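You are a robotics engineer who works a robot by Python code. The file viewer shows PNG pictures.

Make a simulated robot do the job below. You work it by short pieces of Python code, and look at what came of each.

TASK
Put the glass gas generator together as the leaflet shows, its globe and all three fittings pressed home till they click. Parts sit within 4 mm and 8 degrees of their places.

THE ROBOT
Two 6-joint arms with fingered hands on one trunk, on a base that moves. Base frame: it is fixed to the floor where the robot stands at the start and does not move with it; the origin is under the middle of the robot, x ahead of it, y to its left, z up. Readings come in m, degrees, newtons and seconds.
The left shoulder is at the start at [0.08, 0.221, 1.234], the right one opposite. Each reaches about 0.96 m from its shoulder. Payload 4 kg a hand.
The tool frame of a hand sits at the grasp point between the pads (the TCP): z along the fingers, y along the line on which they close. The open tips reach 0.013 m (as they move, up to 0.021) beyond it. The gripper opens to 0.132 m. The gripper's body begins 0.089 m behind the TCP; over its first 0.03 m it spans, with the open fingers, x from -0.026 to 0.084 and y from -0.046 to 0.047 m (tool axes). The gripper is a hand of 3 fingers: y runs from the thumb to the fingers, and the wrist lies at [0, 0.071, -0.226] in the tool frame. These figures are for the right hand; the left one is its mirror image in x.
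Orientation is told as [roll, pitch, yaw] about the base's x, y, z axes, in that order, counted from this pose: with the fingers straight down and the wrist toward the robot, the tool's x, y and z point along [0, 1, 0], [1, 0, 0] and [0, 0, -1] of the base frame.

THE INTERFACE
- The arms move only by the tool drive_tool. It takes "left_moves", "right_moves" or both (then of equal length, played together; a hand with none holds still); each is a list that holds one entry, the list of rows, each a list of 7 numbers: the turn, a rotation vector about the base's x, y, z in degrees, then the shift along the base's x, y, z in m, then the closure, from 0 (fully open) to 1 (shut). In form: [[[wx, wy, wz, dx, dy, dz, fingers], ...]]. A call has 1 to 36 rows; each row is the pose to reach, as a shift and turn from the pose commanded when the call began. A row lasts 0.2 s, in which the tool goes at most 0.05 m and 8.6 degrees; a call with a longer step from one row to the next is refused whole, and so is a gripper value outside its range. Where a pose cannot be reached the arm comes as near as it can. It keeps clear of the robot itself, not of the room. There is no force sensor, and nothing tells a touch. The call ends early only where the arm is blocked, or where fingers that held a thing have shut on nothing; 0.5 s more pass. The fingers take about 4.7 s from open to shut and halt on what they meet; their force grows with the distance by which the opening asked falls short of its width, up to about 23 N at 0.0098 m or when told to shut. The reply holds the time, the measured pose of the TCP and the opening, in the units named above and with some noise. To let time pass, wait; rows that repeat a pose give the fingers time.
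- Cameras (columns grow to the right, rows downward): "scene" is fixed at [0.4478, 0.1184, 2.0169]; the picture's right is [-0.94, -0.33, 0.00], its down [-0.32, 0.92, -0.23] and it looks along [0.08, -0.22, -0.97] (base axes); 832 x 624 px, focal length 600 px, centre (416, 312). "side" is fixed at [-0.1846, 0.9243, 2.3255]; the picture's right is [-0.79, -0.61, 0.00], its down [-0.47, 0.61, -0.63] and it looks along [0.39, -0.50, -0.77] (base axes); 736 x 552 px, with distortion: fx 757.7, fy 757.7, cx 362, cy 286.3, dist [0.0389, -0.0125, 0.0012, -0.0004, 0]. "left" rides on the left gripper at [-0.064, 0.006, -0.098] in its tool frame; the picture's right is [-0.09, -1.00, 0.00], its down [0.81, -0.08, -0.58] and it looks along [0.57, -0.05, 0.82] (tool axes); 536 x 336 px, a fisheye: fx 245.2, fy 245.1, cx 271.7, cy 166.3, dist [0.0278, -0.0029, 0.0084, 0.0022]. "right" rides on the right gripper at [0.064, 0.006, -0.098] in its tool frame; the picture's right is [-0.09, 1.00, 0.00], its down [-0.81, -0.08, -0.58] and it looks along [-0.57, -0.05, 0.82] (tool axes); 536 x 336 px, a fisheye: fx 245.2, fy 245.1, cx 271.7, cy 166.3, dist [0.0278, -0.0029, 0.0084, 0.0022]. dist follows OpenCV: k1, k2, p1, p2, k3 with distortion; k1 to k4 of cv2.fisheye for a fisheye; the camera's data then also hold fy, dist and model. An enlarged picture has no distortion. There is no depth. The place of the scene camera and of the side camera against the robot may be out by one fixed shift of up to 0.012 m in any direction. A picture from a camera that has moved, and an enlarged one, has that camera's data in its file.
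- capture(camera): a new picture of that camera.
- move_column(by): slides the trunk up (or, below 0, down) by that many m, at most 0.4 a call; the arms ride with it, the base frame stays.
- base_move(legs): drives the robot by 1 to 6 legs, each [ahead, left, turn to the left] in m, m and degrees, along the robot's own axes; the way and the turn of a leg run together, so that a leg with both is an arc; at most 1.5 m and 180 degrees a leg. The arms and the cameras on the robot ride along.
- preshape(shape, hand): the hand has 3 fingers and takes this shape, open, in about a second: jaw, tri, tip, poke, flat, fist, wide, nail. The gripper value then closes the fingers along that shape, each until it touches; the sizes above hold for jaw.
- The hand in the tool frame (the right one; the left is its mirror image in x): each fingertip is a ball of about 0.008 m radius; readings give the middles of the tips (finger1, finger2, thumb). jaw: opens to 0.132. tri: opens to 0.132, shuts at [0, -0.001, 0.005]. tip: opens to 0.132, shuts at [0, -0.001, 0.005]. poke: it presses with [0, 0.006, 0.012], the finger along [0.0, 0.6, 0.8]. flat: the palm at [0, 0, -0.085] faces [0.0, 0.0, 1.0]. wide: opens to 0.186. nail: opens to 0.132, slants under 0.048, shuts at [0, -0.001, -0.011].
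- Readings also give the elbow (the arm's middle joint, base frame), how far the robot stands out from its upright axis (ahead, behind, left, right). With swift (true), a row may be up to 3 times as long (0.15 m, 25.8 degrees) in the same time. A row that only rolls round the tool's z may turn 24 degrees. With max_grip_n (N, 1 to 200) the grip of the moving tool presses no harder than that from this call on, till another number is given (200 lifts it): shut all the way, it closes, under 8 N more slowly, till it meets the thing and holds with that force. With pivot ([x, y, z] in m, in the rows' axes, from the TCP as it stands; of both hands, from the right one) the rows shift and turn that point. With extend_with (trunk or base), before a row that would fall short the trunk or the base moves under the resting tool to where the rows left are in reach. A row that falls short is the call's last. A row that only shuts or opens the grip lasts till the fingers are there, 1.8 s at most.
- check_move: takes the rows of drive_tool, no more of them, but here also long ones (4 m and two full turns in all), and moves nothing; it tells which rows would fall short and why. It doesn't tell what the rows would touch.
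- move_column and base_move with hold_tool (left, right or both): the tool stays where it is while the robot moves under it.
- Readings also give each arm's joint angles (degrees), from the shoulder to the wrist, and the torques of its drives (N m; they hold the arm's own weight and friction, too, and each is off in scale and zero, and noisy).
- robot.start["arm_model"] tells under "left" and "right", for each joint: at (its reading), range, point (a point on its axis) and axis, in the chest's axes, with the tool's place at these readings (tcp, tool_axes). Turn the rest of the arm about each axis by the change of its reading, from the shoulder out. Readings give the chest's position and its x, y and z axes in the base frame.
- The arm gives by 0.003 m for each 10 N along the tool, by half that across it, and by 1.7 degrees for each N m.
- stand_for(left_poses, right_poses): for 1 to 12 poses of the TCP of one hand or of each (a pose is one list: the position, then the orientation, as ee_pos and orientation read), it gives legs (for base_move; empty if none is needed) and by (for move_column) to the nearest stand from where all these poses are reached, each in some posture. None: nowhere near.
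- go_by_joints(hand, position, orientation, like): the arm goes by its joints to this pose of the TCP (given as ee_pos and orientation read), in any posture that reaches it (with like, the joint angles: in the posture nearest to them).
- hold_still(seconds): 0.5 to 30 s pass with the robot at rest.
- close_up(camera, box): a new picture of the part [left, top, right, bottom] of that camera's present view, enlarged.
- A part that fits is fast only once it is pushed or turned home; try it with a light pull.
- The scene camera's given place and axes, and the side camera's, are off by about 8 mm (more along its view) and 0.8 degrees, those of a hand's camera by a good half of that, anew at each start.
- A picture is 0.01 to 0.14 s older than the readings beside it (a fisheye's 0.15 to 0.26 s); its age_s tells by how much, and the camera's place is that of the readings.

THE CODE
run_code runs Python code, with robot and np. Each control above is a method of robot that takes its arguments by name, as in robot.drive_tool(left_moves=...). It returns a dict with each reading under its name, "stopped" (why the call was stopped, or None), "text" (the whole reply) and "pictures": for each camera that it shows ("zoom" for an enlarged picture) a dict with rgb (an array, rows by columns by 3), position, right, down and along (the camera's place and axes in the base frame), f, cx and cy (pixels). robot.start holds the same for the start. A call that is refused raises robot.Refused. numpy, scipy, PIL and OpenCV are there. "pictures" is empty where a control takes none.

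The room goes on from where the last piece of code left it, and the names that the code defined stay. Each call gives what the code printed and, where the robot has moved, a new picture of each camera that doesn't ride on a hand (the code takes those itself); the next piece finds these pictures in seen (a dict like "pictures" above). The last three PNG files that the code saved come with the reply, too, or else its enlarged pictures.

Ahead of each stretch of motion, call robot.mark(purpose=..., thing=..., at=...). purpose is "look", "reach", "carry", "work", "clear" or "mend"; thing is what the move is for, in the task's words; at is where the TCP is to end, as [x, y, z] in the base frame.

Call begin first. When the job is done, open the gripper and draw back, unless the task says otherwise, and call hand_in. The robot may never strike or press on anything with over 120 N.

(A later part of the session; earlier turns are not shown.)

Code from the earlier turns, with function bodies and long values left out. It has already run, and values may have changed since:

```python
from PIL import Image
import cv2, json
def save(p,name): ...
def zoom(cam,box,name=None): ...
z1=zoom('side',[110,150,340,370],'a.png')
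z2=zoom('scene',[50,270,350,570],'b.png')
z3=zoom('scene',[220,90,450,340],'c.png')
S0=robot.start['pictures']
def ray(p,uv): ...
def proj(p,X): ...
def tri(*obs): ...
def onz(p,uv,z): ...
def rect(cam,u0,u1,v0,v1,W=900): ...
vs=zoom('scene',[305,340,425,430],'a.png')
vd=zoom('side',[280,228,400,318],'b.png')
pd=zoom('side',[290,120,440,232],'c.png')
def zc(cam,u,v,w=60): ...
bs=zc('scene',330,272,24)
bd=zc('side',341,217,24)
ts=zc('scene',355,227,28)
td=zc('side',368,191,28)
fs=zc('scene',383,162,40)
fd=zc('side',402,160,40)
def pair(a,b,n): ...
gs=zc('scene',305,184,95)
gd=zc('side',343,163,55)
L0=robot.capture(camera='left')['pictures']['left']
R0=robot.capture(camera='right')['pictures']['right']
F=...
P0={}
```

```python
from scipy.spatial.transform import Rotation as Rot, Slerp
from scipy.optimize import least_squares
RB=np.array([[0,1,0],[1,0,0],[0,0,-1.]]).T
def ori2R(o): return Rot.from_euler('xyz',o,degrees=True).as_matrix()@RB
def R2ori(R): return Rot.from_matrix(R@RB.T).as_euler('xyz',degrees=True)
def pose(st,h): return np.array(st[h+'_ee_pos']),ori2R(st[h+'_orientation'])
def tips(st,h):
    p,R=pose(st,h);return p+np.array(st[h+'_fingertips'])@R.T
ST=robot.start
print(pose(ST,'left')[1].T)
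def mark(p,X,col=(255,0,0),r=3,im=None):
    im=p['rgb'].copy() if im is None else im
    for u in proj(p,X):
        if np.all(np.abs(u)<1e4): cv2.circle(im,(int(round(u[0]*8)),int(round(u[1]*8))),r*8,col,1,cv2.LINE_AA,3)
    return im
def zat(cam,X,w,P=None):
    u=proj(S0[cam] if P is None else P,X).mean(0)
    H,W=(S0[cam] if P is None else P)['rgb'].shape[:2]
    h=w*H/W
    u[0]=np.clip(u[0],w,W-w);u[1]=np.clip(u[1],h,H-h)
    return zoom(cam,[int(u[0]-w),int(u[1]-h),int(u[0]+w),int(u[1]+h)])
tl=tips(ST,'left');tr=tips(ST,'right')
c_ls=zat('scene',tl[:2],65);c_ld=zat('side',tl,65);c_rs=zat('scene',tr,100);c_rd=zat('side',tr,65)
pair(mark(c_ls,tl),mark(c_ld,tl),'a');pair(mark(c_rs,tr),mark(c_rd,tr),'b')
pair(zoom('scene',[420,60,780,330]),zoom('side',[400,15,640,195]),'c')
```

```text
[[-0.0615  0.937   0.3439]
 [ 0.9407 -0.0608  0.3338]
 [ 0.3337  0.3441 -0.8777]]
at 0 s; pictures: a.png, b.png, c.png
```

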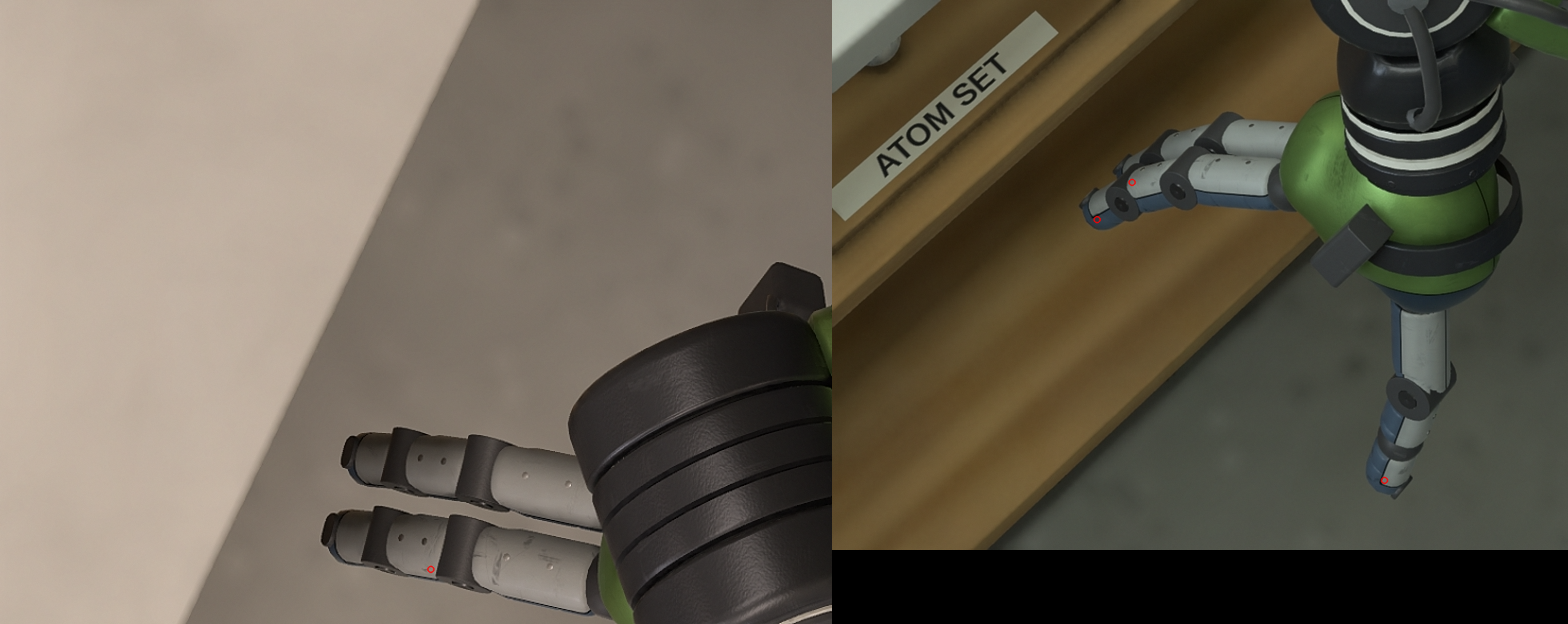

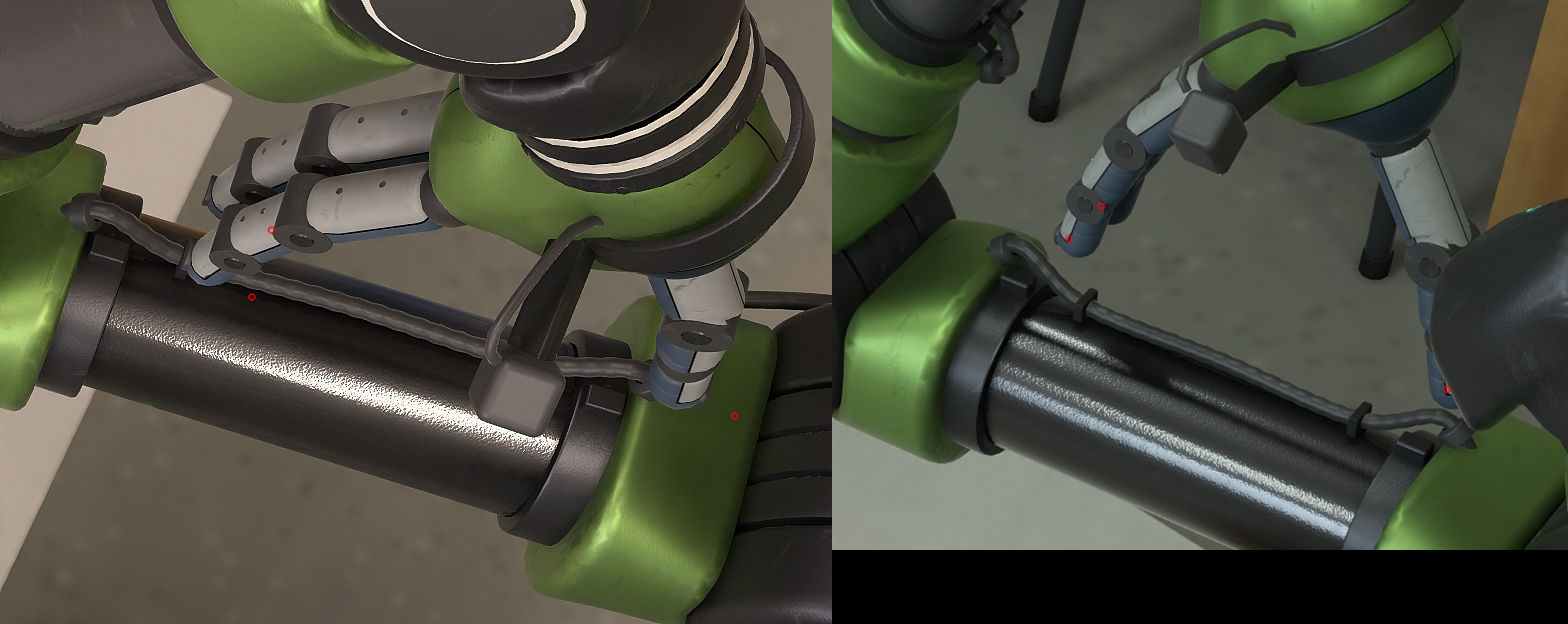

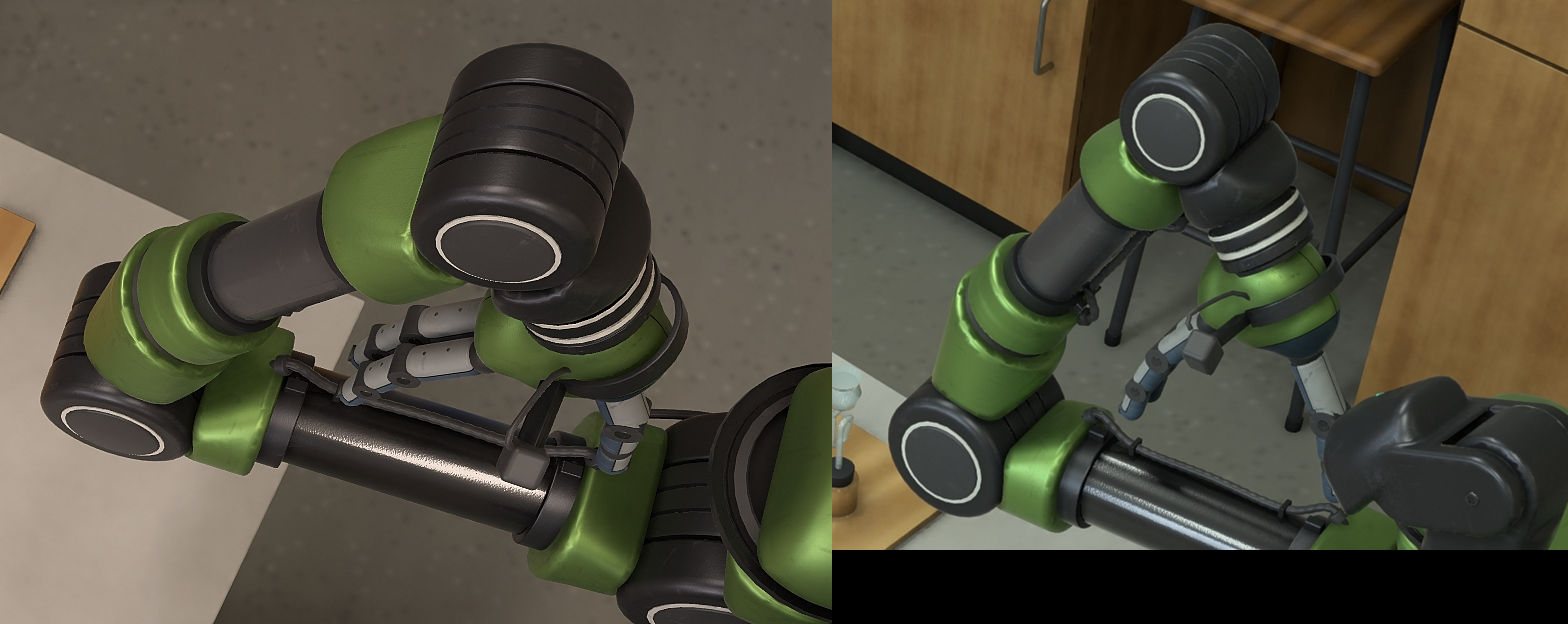

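```python
for p in [z2,z3,vs,bs,ts,fs,gs,c_ls,c_rs,S0['scene']]: p['cam']='scene'
for p in [z1,vd,pd,bd,td,fd,gd,c_ld,c_rd,S0['side']]: p['cam']='side'
R0['cam']='right';L0['cam']='left'
def zoom(cam,box,name=None):
    r=robot.close_up(camera=cam,box=[int(b) for b in box])
    p=r['pictures']['zoom'];p['cam']=cam
    if name: save(p,name)
    return p
def cap(cam):
    r=robot.capture(camera=cam);p=r['pictures'][cam];p['cam']=cam;p['st']={k:v for k,v in r.items() if k!='pictures'}
    return p
for i in range(4):
    p=cap('right');print(p['position'],p['along'],p['right'])
print(p['st'])
rz1=zoom('right',[420,0,536,72]); rz2=zoom('right',[250,110,360,180])
print(rz1['rgb'].shape,{k:v for k,v in rz1.items() if k!='rgb'})
pair(rz1,rz2,'a')
k1s=zoom('scene',[320,190,480,340]);k1d=zoom('side',[330,160,450,250])
pair(k1s,k1d,'b')
k2s=zoom('scene',[280,50,440,170]);k2d=zoom('side',[490,180,580,250])
pair(k2s,k2d,'c')
```

```text
[ 0.2665 -0.1559  1.3903] [-0.0537 -0.5729 -0.8179] [ 0.9958 -0.0919 -0.001 ]
[ 0.2665 -0.1559  1.3903] [-0.0537 -0.5729 -0.8179] [ 0.9958 -0.0919 -0.001 ]
[ 0.2665 -0.1559  1.3903] [-0.0537 -0.5729 -0.8179] [ 0.9958 -0.0919 -0.001 ]
[ 0.2665 -0.1559  1.3903] [-0.0537 -0.5729 -0.8179] [ 0.9958 -0.0919 -0.001 ]
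{'stopped': None, 'text': 'taken', 'taken': ''}
(536, 536, 3) {'position': array([ 0.2665, -0.1559,  1.3903]), 'right': array([ 0.9958, -0.0919, -0.001 ]), 'down': array([-0.0746, -0.8145,  0.5754]), 'along': array([-0.0537, -0.5729, -0.8179]), 'f': 317.8, 'cx': -145.7, 'cy': 681.4, 'age_s': 0.176, 'cam': 'right'}
at 0 s; pictures: a.png, b.png, c.png
```

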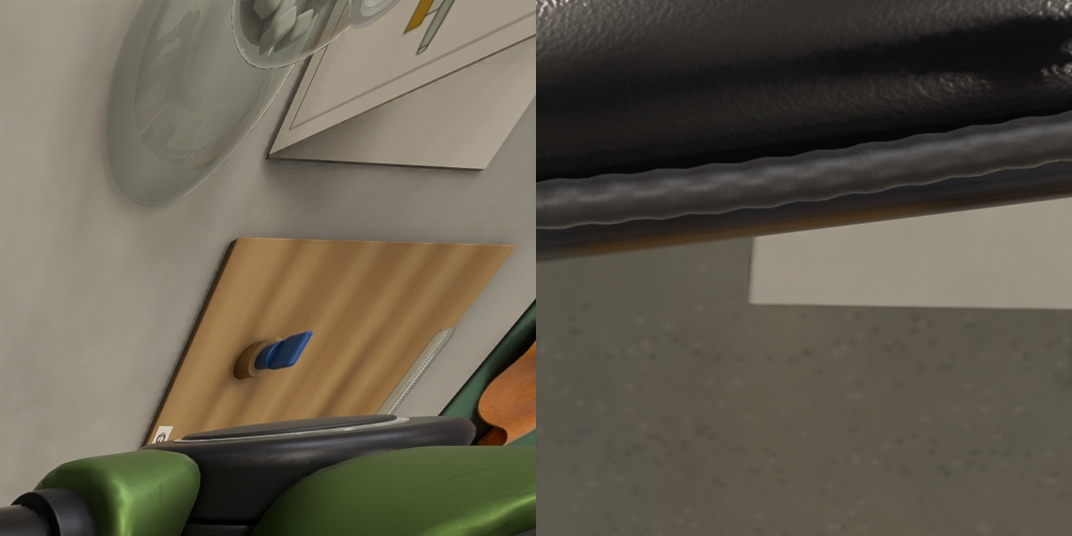

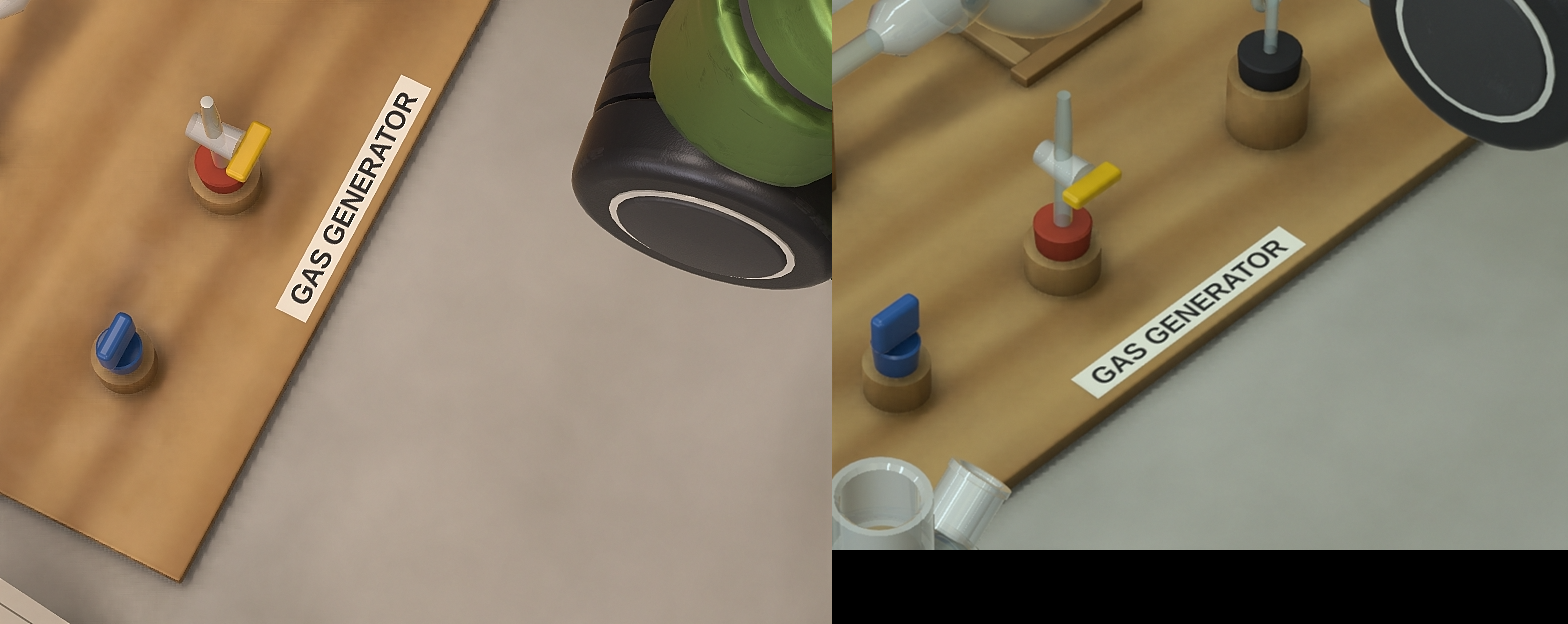

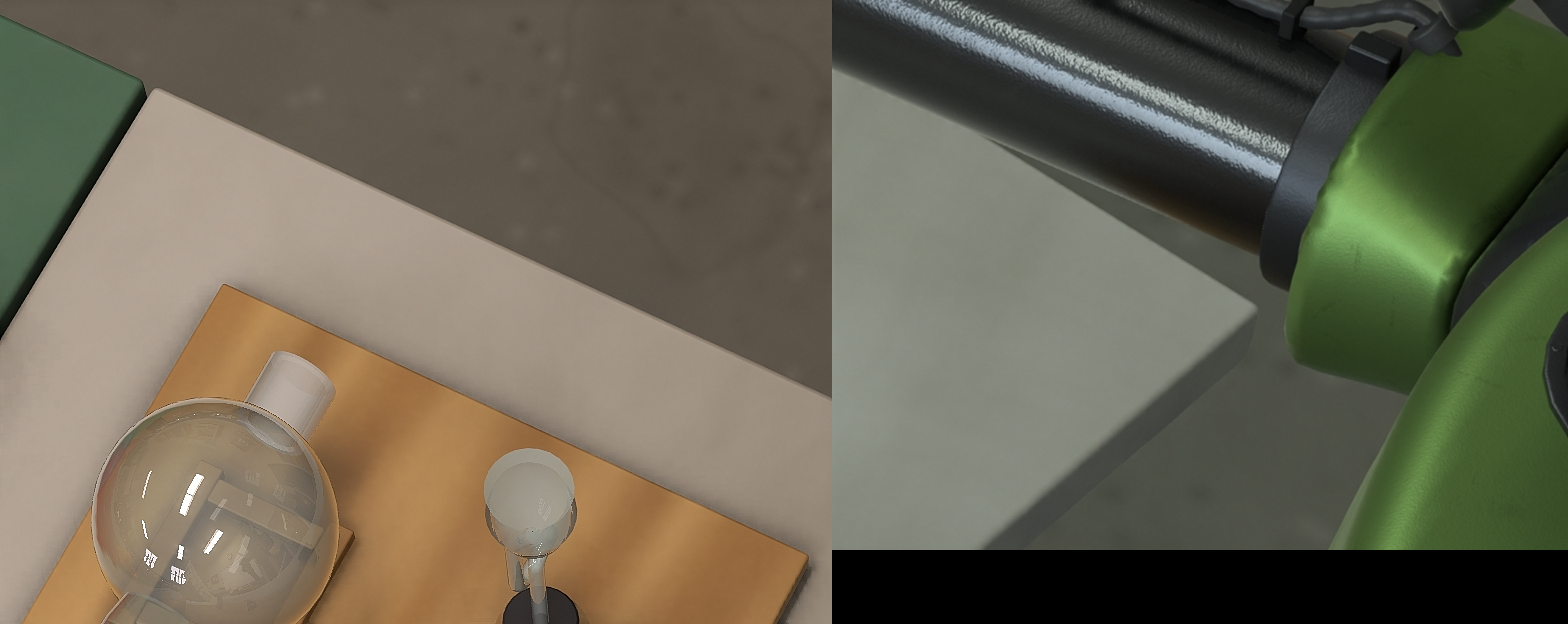

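```python
CAM={k:np.zeros(6) for k in ['scene','side','left','right']}
def orth(R):
    u,s,vt=np.linalg.svd(R);return u@vt
def cor(p,C=None,extra=None):
    c=(CAM if C is None else C)[p['cam']]
    if extra is None and p.get('stop') in STOP: extra=STOP[p['stop']]
    if extra is not None: c=c+extra
    if '_R' not in p: p['_R']=orth(np.array([p['right'],p['down'],p['along']],float).T)
    R=p['_R'];R2=R@Rot.from_rotvec(c[:3]).as_matrix()
    q=dict(p);q['position']=np.array(p['position'])+R@c[3:];q['right'],q['down'],q['along']=R2.T
    return q
STOP={}
OBS=[]   # (name, pic, uv, sigma_px)
KNOWN=[] # (X, pic, uv, sigma_px)
def ob(n,p,uv,s=1.5): OBS.append((n,p,np.array(uv,float),s))
for k,o in F.items():
    if k in('board2','tbl'): continue
    for p,uv in o: ob(k,p,uv,4 if k in('tapneck','g_neck','blue_cap','blue_wood','tap_wood','fun_wood','blue_top','tap_yel') else 1.5)
ob('TL',z1,(105,253));ob('TL',z2,(129,571));ob('TR',z1,(496,15));ob('TR',z2,(464,17));ob('BL',z1,(275,537));ob('BL',z2,(454,606))
for n,a,b in [('lab1',(276,307),(1071,380)),('lab2',(304,322),(1097,398)),('lab3',(431,88),(1306,244)),('lab4',(402,75),(1280,226))]:
    ob(n,k1s,a,1);ob(n,k1d,(b[0]-832,b[1]),1)
ob('tblc',c_rs,(231,96),2);ob('tblc',k2d,(1257-832,308),2);ob('tblc',rz2,(750-536,303),2)
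ob('board3',k1s,(181,579));ob('board3',rz1,(237,239),1)
ob('board2',z3,(141,451));ob('board2',rz1,(516,246),1.5)
ob('board4',k2s,(808,555));ob('board1',k2s,(224,284))
ob('BR',vs,(197,75));ob('BR',rz1,(268,155),1)
ob('blue_top',rz1,(301,350),2);ob('g_tip',rz1,(448,330),2)
KNOWN+=[(tl[0],c_ls,(371,457),4),(tl[1],c_ls,(353,535),4),(tl[1],c_ld,(271,212),3),(tl[2],c_ld,(552,478),3),
 (tr[0],c_rs,(210,261),4),(tr[1],c_rs,(231,197),4),(tr[2],c_rs,(676,381),4),(tr[0],c_rd,(246,238),3),(tr[2],c_rd,(615,388),3)]
PLANES={'zb':['lab1','lab2','lab3','lab4','board1','board2','board3','board4'],'zt':['TL','TR'],'zl':['BL','BR'],'zg':['g_ball','g_tip','g_cone','g_neck']}
VERT=[('neck_top','midball',.0004),('blue_top','blue_wood',.001),('tap_tip','tap_wood',.002),('fun_top','fun_wood',.003)]
PT={k:v.copy() for k,v in P0.items()}
def BA(verbose=True):
    names=sorted({o[0] for o in OBS});cams=list(CAM);stops=sorted({o[1]['stop'] for o in OBS if 'stop' in o[1]})
    for n in names:
        if n not in PT:
            oo=[(cor(o[1]),o[2]) for o in OBS if o[0]==n]
            PT[n]=tri(*oo)[0] if len({id(o[1]) for o in OBS if o[0]==n})>1 else onz(oo[0][0],oo[0][1],.87)
    x0=np.concatenate([CAM[c] for c in cams]+[STOP.get(s,np.zeros(6)) for s in stops]+[PT[n] for n in names])
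    nc=6*(len(cams)+len(stops))
    def un(x):
        return {c:x[6*i:6*i+6] for i,c in enumerate(cams)},{s:x[24+6*i:30+6*i] for i,s in enumerate(stops)},{n:x[nc+3*i:nc+3*i+3] for i,n in enumerate(names)}
    def res(x):
        C,S,Pn=un(x);cache={};r=[]
        def g(p):
            if id(p) not in cache: cache[id(p)]=cor(p,C,S.get(p.get('stop'),np.zeros(6)))
            return cache[id(p)]
        for n,p,uv,s in OBS: r.append((proj(g(p),Pn[n])[0]-uv)/s)
        for X,p,uv,s in KNOWN: r.append((proj(g(p),X)[0]-uv)/s)
        for c in cams:
            sr,stt=(.014,.012) if c in('scene','side') else (.007,.004)
            r.append(C[c]/np.array([sr]*3+[stt]*3))
        for s in stops: r.append(S[s]/np.array([.0015]*3+[.0004]*3))
        for k,l in PLANES.items():
            z=np.array([Pn[n][2] for n in l if n in Pn]);r.append((z-z.mean())/.0007)
        for a,b,s in VERT: r.append((Pn[a]-Pn[b])[:2]/s)
        return np.concatenate(r)
    sol=least_squares(res,x0,x_scale=.001,loss='soft_l1',f_scale=2,max_nfev=25)
    C,S,Pn=un(sol.x);CAM.update(C);STOP.update(S);PT.update(Pn)
    r=res(sol.x);cov=np.linalg.pinv(sol.jac.T@sol.jac);sd=np.sqrt(np.diag(cov))
    if verbose:
        for c in cams: print(c,np.degrees(C[c][:3]).round(2),(C[c][3:]*1000).round(1))
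        for s in stops: print(s,np.degrees(S[s][:3]).round(2),(S[s][3:]*1000).round(1))
        for i,n in enumerate(names):
            if verbose is True or n in verbose: print(n,Pn[n],(sd[nc+3*i:nc+3*i+3]*1000).round(1))
        for i,o in enumerate(OBS+KNOWN):
            e=r[2*i:2*i+2]
            if np.linalg.norm(e)>2.2: print('  big',i,o[0],o[1]['cam'],(e*o[3]).round(1))
        print('rms',np.sqrt(np.mean(r**2)))
BA()
```

```text
scene [-0.47  0.83 -0.36] [ -3.9   6.6 -19.7]
side [-0.22  0.27 -0.34] [-11.6   0.2 -15.3]
left [0. 0. 0.] [ 0.  0. -0.]
right [-0.33 -0.6   0.33] [ 3.6  2.1 20. ]
BL [0.6982 0.4257 0.8866] [2.  3.  4.6]
BR [0.6427 0.0039 0.8863] [1.8 2.1 4.6]
TL [0.8502 0.4086 1.1537] [2.8 3.4 3.9]
TR [ 0.7947 -0.0145  1.1534] [2.6 2.5 3.9]
blue_cap [ 0.7008 -0.1304  0.9189] [2.2 2.4 4.5]
blue_top [ 0.7009 -0.1301  0.9384] [2.2 2.3 4.3]
blue_wood [ 0.7007 -0.1303  0.9063] [2.2 2.4 4.5]
board1 [ 0.854  -0.4792  0.8899] [4.1 3.9 4.5]
board2 [ 0.9018 -0.0734  0.8901] [3.3 2.8 4.4]
board3 [ 0.6391 -0.0419  0.8902] [1.9 2.2 4.4]
board4 [ 0.5911 -0.4473  0.8903] [2.8 3.6 4.4]
drain [0.545  0.1132 0.9488] [1.1 1.8 3.7]
fun_blk [ 0.6727 -0.3639  0.9342] [2.7 3.1 4.5]
fun_top [ 0.6728 -0.3632  1.0368] [2.5 2.9 3.8]
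fun_wood [ 0.6732 -0.3651  0.9187] [2.8 3.4 5.1]
g_ball [ 0.8034 -0.3588  0.9355] [3.3 3.4 4.8]
g_cone [ 0.8152 -0.259   0.9355] [3.1 3.  4.8]
g_neck [ 0.7953 -0.4309  0.9355] [3.7 4.  4.8]
g_tip [ 0.8297 -0.1318  0.936 ] [2.9 2.6 4.7]
lab1 [ 0.6443 -0.1807  0.8904] [2.2 2.4 4.4]
lab2 [ 0.629  -0.1786  0.8906] [2.1 2.4 4.3]
lab3 [ 0.6126 -0.311   0.8905] [2.4 2.9 4.4]
lab4 [ 0.6282 -0.3128  0.8906] [2.5 2.9 4.4]
midball [0.5594 0.0516 0.9968] [1.1 1.7 3.4]
neck_top [0.5594 0.0518 1.073 ] [1.1 1.7 3. ]
tap_red [ 0.6888 -0.2312  0.9202] [2.4 2.6 4.3]
tap_tip [ 0.6883 -0.2308  0.9948] [2.2 2.4 3.8]
tap_wood [ 0.6884 -0.2316  0.9071] [2.5 2.7 4.7]
tap_yel [ 0.6713 -0.2294  0.9549] [2.3 2.6 4.4]
tapneck [ 0.5534 -0.0009  1.0436] [1.5 2.  4.3]
tblc [ 0.2911 -0.4797  0.8832] [2.4 3.6 4.2]
  big 37 board1 side [-0.4 -3.3]
  big 65 [0.3534 0.4151 0.7224] scene [ 5.  20.6]
  big 66 [0.3518 0.4377 0.7298] scene [ 3.1 23.6]
  big 67 [0.3518 0.4377 0.7298] side [ -1.  -22.8]
  big 68 [0.2111 0.4355 0.6774] side [  1.3 -29.7]
rms 1.243706521917228
at 0 s; pictures: none, as the robot has not moved
```

```python
sel=['neck_top','blue_top','g_ball','lab1','tblc','BL','BR']
BA(sel)
OBS_all=list(OBS)
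OBS[:]=[o for o in OBS_all if o[1]['cam']!='right']
for c in CAM: CAM[c]=np.zeros(6)
BA(False);BA(sel)
```

```text
scene [-0.92  0.47 -0.55] [  3.4   2.8 -17.2]
side [ 0.11 -0.39 -0.19] [ 8.4  4.1 -3. ]
left [ 0. -0.  0.] [ 0. -0. -0.]
right [-0.14 -0.32  0.31] [3.2 0.6 5.9]
BL [0.6891 0.4257 0.9105] [1.5 1.6 2.3]
BR [0.6361 0.0116 0.9103] [1.1 1.2 2.3]
blue_top [ 0.6935 -0.1194  0.9604] [1.4 1.4 2.2]
g_ball [ 0.7933 -0.3406  0.9605] [2.2 1.9 2.5]
lab1 [ 0.6383 -0.1684  0.9136] [1.5 1.3 2. ]
neck_top [0.5547 0.0561 1.0874] [0.8 1.  1.7]
tblc [ 0.2939 -0.4636  0.9013] [2.1 2.1 2.7]
  big 73 [ 0.1859 -0.2189  1.288 ] side [6.6 1.4]
rms 0.4113139870587114
scene [-1.02  0.56 -0.46] [  2.4   0.7 -15.9]
side [-0.06 -0.27 -0.15] [ 5.3 -0.6 -1.7]
left [ 0. -0. -0.] [-0.  0.  0.]
right [ 0. -0.  0.] [-0.  0. -0.]
BL [0.689  0.4248 0.9109] [1.7 1.7 3.3]
BR [0.6356 0.0109 0.9109] [1.3 1.3 3.4]
blue_top [ 0.693  -0.1204  0.9585] [1.5 1.5 2.4]
g_ball [ 0.7928 -0.3422  0.9574] [2.3 2.1 2.9]
lab1 [ 0.6377 -0.1694  0.9116] [1.6 1.4 2.3]
neck_top [0.5547 0.0552 1.0865] [0.8 1.1 1.8]
tblc [ 0.2927 -0.4637  0.8999] [2.4 2.2 2.9]
  big 67 [ 0.1859 -0.2189  1.288 ] side [6.8 1.1]
rms 0.3740892095572764
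at 0 s; pictures: none, as the robot has not moved
```

```python
import scipy.optimize as so
class _S: pass
def least_squares(res,x0,x_scale=None,loss=None,f_scale=2,max_nfev=None,it=8):
    x=np.array(x0,float)
    for k in range(it):
        r=res(x);J=np.empty((len(r),len(x)))
        for i in range(len(x)):
            d=x.copy();d[i]+=1e-6;J[:,i]=(res(d)-r)/1e-6
        w=(1+(r/f_scale)**2)**-.25 if (loss and k>1) else np.ones(len(r))
        dx=np.linalg.lstsq(J*w[:,None],-r*w,rcond=1e-9)[0];x+=dx
        if k>2 and np.abs(dx).max()<2e-5: break
    s=_S();s.x=x;s.jac=J*w[:,None];return s
OBS[:]=OBS_all
BA()
AM=robot.start['arm_model']
def chain(h,q,chest=None):
    m=AM[h];pts=np.array(m['point'],float);ax=np.array(m['axis'],float)
    R=np.eye(3);t=np.zeros(3);P=[];A=[]
    for i in range(7):
        P.append(R@pts[i]+t);A.append(R@ax[i])
        if i==2: continue
        Ri=Rot.from_rotvec(ax[i]/np.linalg.norm(ax[i])*np.radians(q[i]-m['at'][i])).as_matrix()
        t=t+R@(pts[i]-Ri@pts[i]);R=R@Ri
    c=np.array(ST['chest position']) if chest is None else np.array(chest);Rc=np.array(ST['chest axes']).T
    return c+Rc@(R@np.array(m['tcp'])+t),Rc@R@orth(np.array(m['tool_axes']).T),c+np.array(P)@Rc.T,np.array(A)@Rc.T
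JI=[0,1,3,4,5,6]
def ik(h,p,R,q0,chest=None):
    q=np.array(q0,float)
    for k in range(100):
        pp,RR,P,A=chain(h,q,chest)
        e=np.r_[p-pp,Rot.from_matrix(R@RR.T).as_rotvec()*.3]
        if np.linalg.norm(e)<1e-5: break
        J=np.array([np.r_[np.cross(A[i],pp-P[i]),A[i]*.3] for i in JI]).T
        d=np.linalg.solve(J.T@J+1e-5*np.eye(6),J.T@e);d*=min(1,.3/np.abs(d).max())
        q[JI]+=np.degrees(d)
    return q,np.linalg.norm(e)
def margin(h,q):
    r=np.array(AM[h]['range']);return min(np.min((q-r[:,0])[JI]),np.min((r[:,1]-q)[JI]))
def ikall(h,p,R,chest=None):
    out=[]
    for j5 in(-120,0,120):
        for j6 in(-60,60):
            q,e=ik(h,np.array(p),R,[0,30,0,80,j5,j6,0],chest);q=(q+180)%360-180
            if e<1e-4 and q[3]>0 and not any(np.abs(q-o).max()<1 for o in out): out.append(q)
    return out
def elbow(h,q,chest=None): return chain(h,q,chest)[2][3]
def show(h,p,R,chest=None,tag=''):
    o=ikall(h,p,R,chest)
    if not o: print(tag,'none')
    for q in o: print(tag,q.round(0),'m',round(margin(h,q)),'elbow',elbow(h,q,chest).round(2))
def az(a,e=0):
    a,e=np.radians(a),np.radians(e);return np.array([np.cos(a)*np.cos(e),np.sin(a)*np.cos(e),np.sin(e)])
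def Rzy(z,y):
    z=np.array(z,float);z/=np.linalg.norm(z);y=np.array(y,float);y=y-z*(y@z);y/=np.linalg.norm(y);return np.array([np.cross(y,z),y,z]).T
def azel(v): return np.degrees([np.arctan2(v[1],v[0]),np.arctan2(v[2],np.hypot(v[0],v[1]))])
print(azel(PT['drain']-PT['midball']),azel(PT['tapneck']-PT['midball']),azel(PT['g_tip']-PT['g_ball']),azel(PT['board3']-PT['board4']))
print(onz(cor(S0['scene']),(375,622),.902))
```

```text
scene [-0.92  0.47 -0.55] [  3.4   2.8 -17.2]
side [ 0.11 -0.39 -0.19] [ 8.4  4.1 -3. ]
left [ 0. -0. -0.] [ 0. -0. -0.]
right [-0.14 -0.32  0.31] [3.2 0.6 5.9]
BL [0.6891 0.4257 0.9105] [1.5 1.5 2.3]
BR [0.6361 0.0116 0.9103] [1.1 1.1 2.2]
TL [0.8392 0.4077 1.1695] [2.1 2.  2.7]
TR [ 0.7851 -0.0084  1.1693] [1.7 1.9 2.7]
blue_cap [ 0.6935 -0.1196  0.9411] [1.4 1.4 2.4]
blue_top [ 0.6935 -0.1194  0.9604] [1.3 1.3 2.1]
blue_wood [ 0.6934 -0.1194  0.9289] [1.4 1.4 2.3]
board1 [ 0.8437 -0.458   0.9139] [2.7 2.  2.1]
board2 [ 0.89   -0.0627  0.9138] [2.1 1.9 2.1]
board3 [ 0.6328 -0.0331  0.9138] [1.3 1.2 2. ]
board4 [ 0.5872 -0.4277  0.9138] [2.1 1.8 2.1]
drain [0.5405 0.1173 0.9665] [0.7 0.9 1.8]
fun_blk [ 0.6661 -0.3468  0.9573] [1.9 1.6 2.3]
fun_top [ 0.666  -0.3474  1.0568] [1.6 1.6 2.2]
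fun_wood [ 0.6665 -0.3475  0.9427] [2.  2.1 3.3]
g_ball [ 0.7933 -0.3406  0.9605] [2.1 1.9 2.4]
g_cone [ 0.8047 -0.2435  0.9604] [1.9 1.7 2.4]
g_neck [ 0.7854 -0.4105  0.9605] [2.6 2.4 2.4]
g_tip [ 0.8189 -0.12    0.9603] [1.6 1.6 2.3]
lab1 [ 0.6383 -0.1684  0.9136] [1.5 1.3 2. ]
lab2 [ 0.6232 -0.1663  0.9138] [1.4 1.3 2. ]
lab3 [ 0.6075 -0.2955  0.9138] [1.7 1.4 2. ]
lab4 [ 0.6228 -0.2971  0.9141] [1.8 1.4 2. ]
midball [0.5549 0.0562 1.013 ] [0.7 1.  1.8]
neck_top [0.5547 0.0561 1.0874] [0.7 1.  1.7]
tap_red [ 0.6819 -0.2179  0.9428] [1.5 1.3 2. ]
tap_tip [ 0.6813 -0.2184  1.015 ] [1.4 1.3 1.9]
tap_wood [ 0.6815 -0.2181  0.9302] [1.6 1.6 2.6]
tap_yel [ 0.6647 -0.2166  0.9763] [1.6 1.5 2.6]
tapneck [0.5489 0.0046 1.0593] [1.2 1.4 3.2]
tblc [ 0.2939 -0.4636  0.9013] [2.1 2.1 2.7]
  big 73 [ 0.1859 -0.2189  1.288 ] side [6.6 1.4]
rms 0.4113101096978138
[103.1922 -36.5144] [-96.5912  41.7506] [83.3737 -0.054 ] [83.4034  0.001 ]
[0.3961 0.4276 0.902 ]
at 0 s; pictures: none, as the robot has not moved
```

```python
def zat(cam,X,w,P=None):
    P=cor(S0[cam]) if P is None else cor(P)
    u=proj(P,X).mean(0)
    H,W=P['rgb'].shape[:2];h=w*H/W
    u[0]=np.clip(u[0],w,W-w);u[1]=np.clip(u[1],h,H-h)
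    return zoom(cam,[u[0]-w,u[1]-h,u[0]+w,u[1]+h])
def enh(p,clip=3):
    im=p['rgb'] if isinstance(p,dict) else p
    lo,hi=np.percentile(im,[1,98.5]);return np.clip((im.astype(float)-lo)/(hi-lo)*255,0,255).astype(np.uint8)
ds=zat('scene',PT['drain'],26);dd=zat('side',PT['drain'],24);ns=zat('scene',PT['tapneck']+[0,.015,0],26);nd=zat('side',PT['tapneck']+[0,.02,0],24)
pair(enh(ds),enh(dd),'a');pair(enh(ns),enh(nd),'b')
```

```text
at 0 s; pictures: a.png, b.png
```

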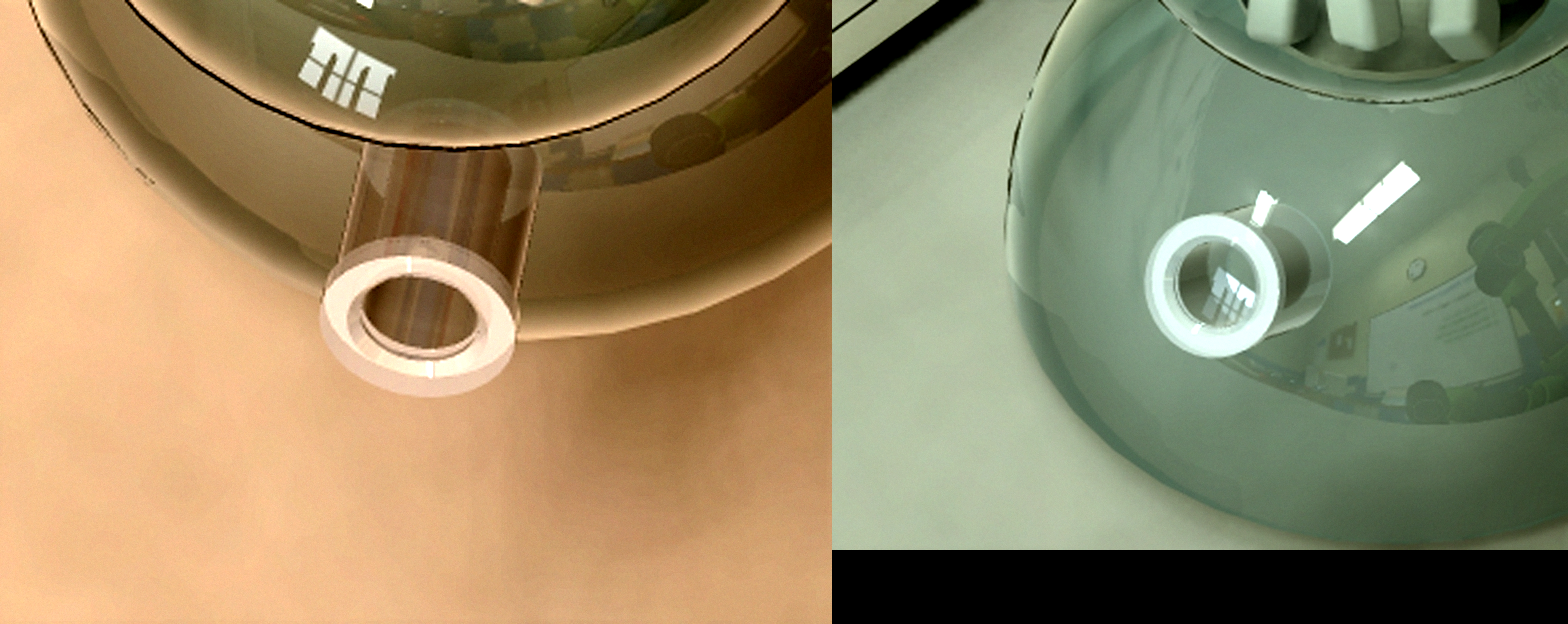

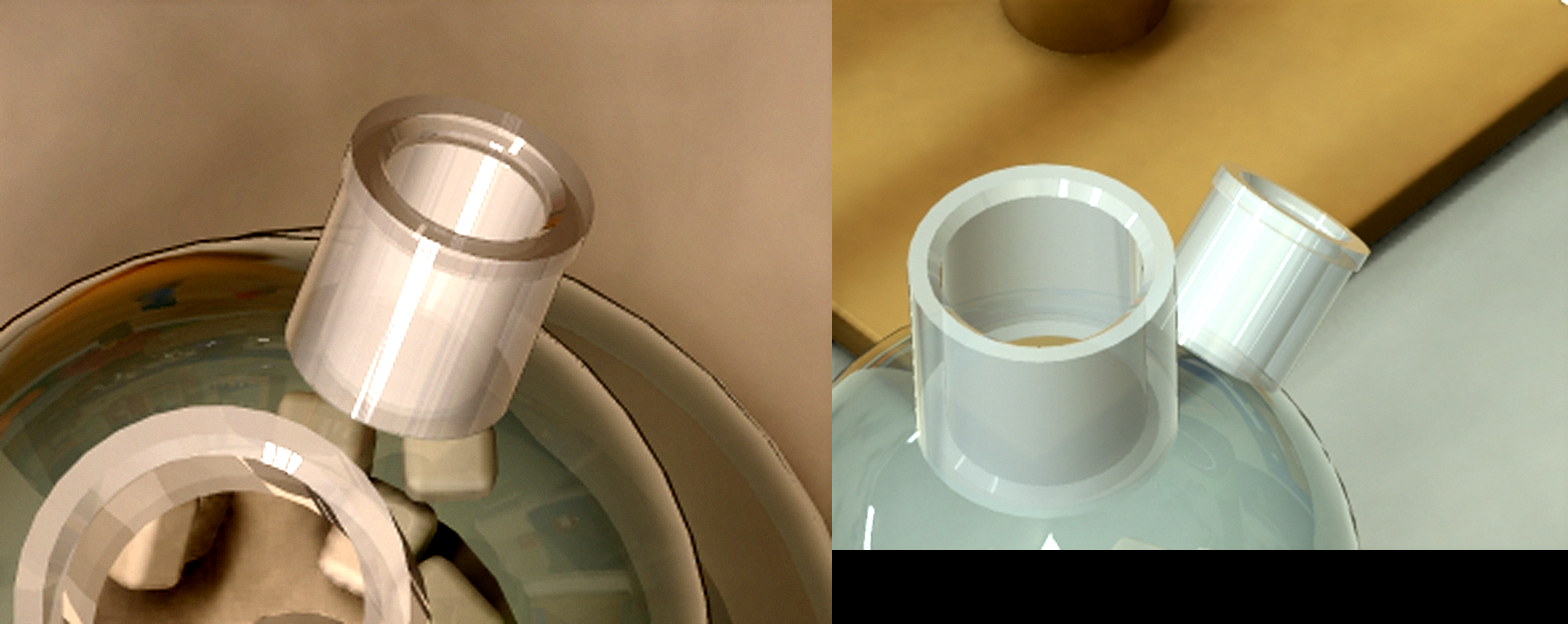

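```python
def circ(c,a,r,n=120):
    a=np.array(a,float)/np.linalg.norm(a);u=np.cross(a,[1,0.01,0.02]);u/=np.linalg.norm(u);v=np.cross(a,u);t=np.linspace(0,2*np.pi,n+1)
    return np.array(c)+r*(np.outer(np.cos(t),u)+np.outer(np.sin(t),v))
def cdist(p,pts,c,a,r):
    U=proj(p,circ(c,a,r));A=U[:-1];D=U[1:]-A;out=[]
    for x in np.array(pts,float):
        t=np.clip(((x-A)*D).sum(1)/(D*D).sum(1),0,1);d=np.linalg.norm(A+D*t[:,None]-x,axis=1);i=d.argmin()
        out.append(d[i]*np.sign(D[i,0]*(x-A[i])[1]-D[i,1]*(x-A[i])[0]))
    return np.array(out)
def draw(p,curves,im=None,col=(0,255,0),e=False):
    im=(enh(p) if e else p['rgb'].copy()) if im is None else im
    im=np.ascontiguousarray(im);q=cor(p)
    for c in curves:
        U=proj(q,c)
        if np.abs(U).max()<1e5: cv2.polylines(im,[np.round(U*8).astype(np.int32)],False,col,1,cv2.LINE_AA,3)
    return im
def rev(c,a,prof): return [circ(np.array(c)+np.array(a)*s,a,r) for s,r in prof]
def sph(p,c,r):
    o=cor(p)['position'];d=np.array(c)-o;D=np.linalg.norm(d);d/=D
    return circ(np.array(c)-d*r*r/D,d,r*np.sqrt(1-(r/D)**2))
sh=lambda l,o=832:[(u-o,v) for u,v in l]
dr_s=[(320,315),(336,276),(370,258),(410,255),(460,269),(500,300),(516,340),(500,374),(470,392),(430,397),(380,388),(338,358)]
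dr_d=sh([(1144,283),(1157,243),(1185,220),(1215,214),(1252,229),(1274,262),(1279,292),(1266,329),(1240,351),(1210,358),(1175,346),(1152,316)])
dr_db=sh([(1333,268),(1325,236),(1303,212),(1323,305),(1305,322)])
def rs(x):
    a=az(*np.degrees(x[3:5]))
    return np.r_[cdist(cor(ds),dr_s,x[:3],a,x[5]),cdist(cor(dd),dr_d,x[:3],a,x[5])]
s=least_squares(rs,np.r_[PT['drain'],np.radians([103,40]),.011]);print(s.x[:3],np.degrees(s.x[3:5]),s.x[5],rs(s.x).std());DR=s.x
tn_s=[(347,152),(362,118),(395,99),(440,95),(490,104),(545,132),(582,170),(594,205),(582,238),(550,256),(505,261),(450,249),(395,220),(360,184)]
tn_d=sh([(1223,166),(1260,171),(1300,190),(1340,219),(1370,251),(1340,248),(1300,228),(1260,203),(1235,181)])
def rs(x):
    a=az(*np.degrees(x[3:5]))
    return np.r_[cdist(cor(ns),tn_s,x[:3],a,x[5]),cdist(cor(nd),tn_d,x[:3],a,x[5])]
s=least_squares(rs,np.r_[PT['tapneck'],np.radians([-97,41]),.013]);print(s.x[:3],np.degrees(s.x[3:5]),s.x[5],rs(s.x).std());TN=s.x
Z=np.array([0,0,1.])
def vessel(p):
    return rev(DR[:3],az(103.3,np.degrees(DR[4])),[(0,DR[5]),(-.002,.0063),(-.022,.0103)])+rev(TN[:3],az(-96.6,np.degrees(TN[4])),[(0,TN[5]),(-.002,.009),(-.024,.0125)])+rev(PT['neck_top'],Z,[(0,.019),(-.002,.0145),(-.034,.019)])+[sph(p,PT['midball'],.0455)]
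pair(draw(ds,vessel(ds),e=1),draw(dd,vessel(dd),e=1),'a');pair(draw(ns,vessel(ns),e=1),draw(nd,vessel(nd),e=1),'b')
pair(draw(vs,vessel(vs),e=1),draw(vd,vessel(vd),e=1),'c')
```

```text
[0.5403 0.1184 0.9673] [100.4    42.315] 0.010858225234862922 0.7920380111890225
[0.5486 0.0046 1.0606] [-97.109   43.3458] 0.012957395933091781 1.6344119465190585
at 0 s; pictures: a.png, b.png, c.png
```

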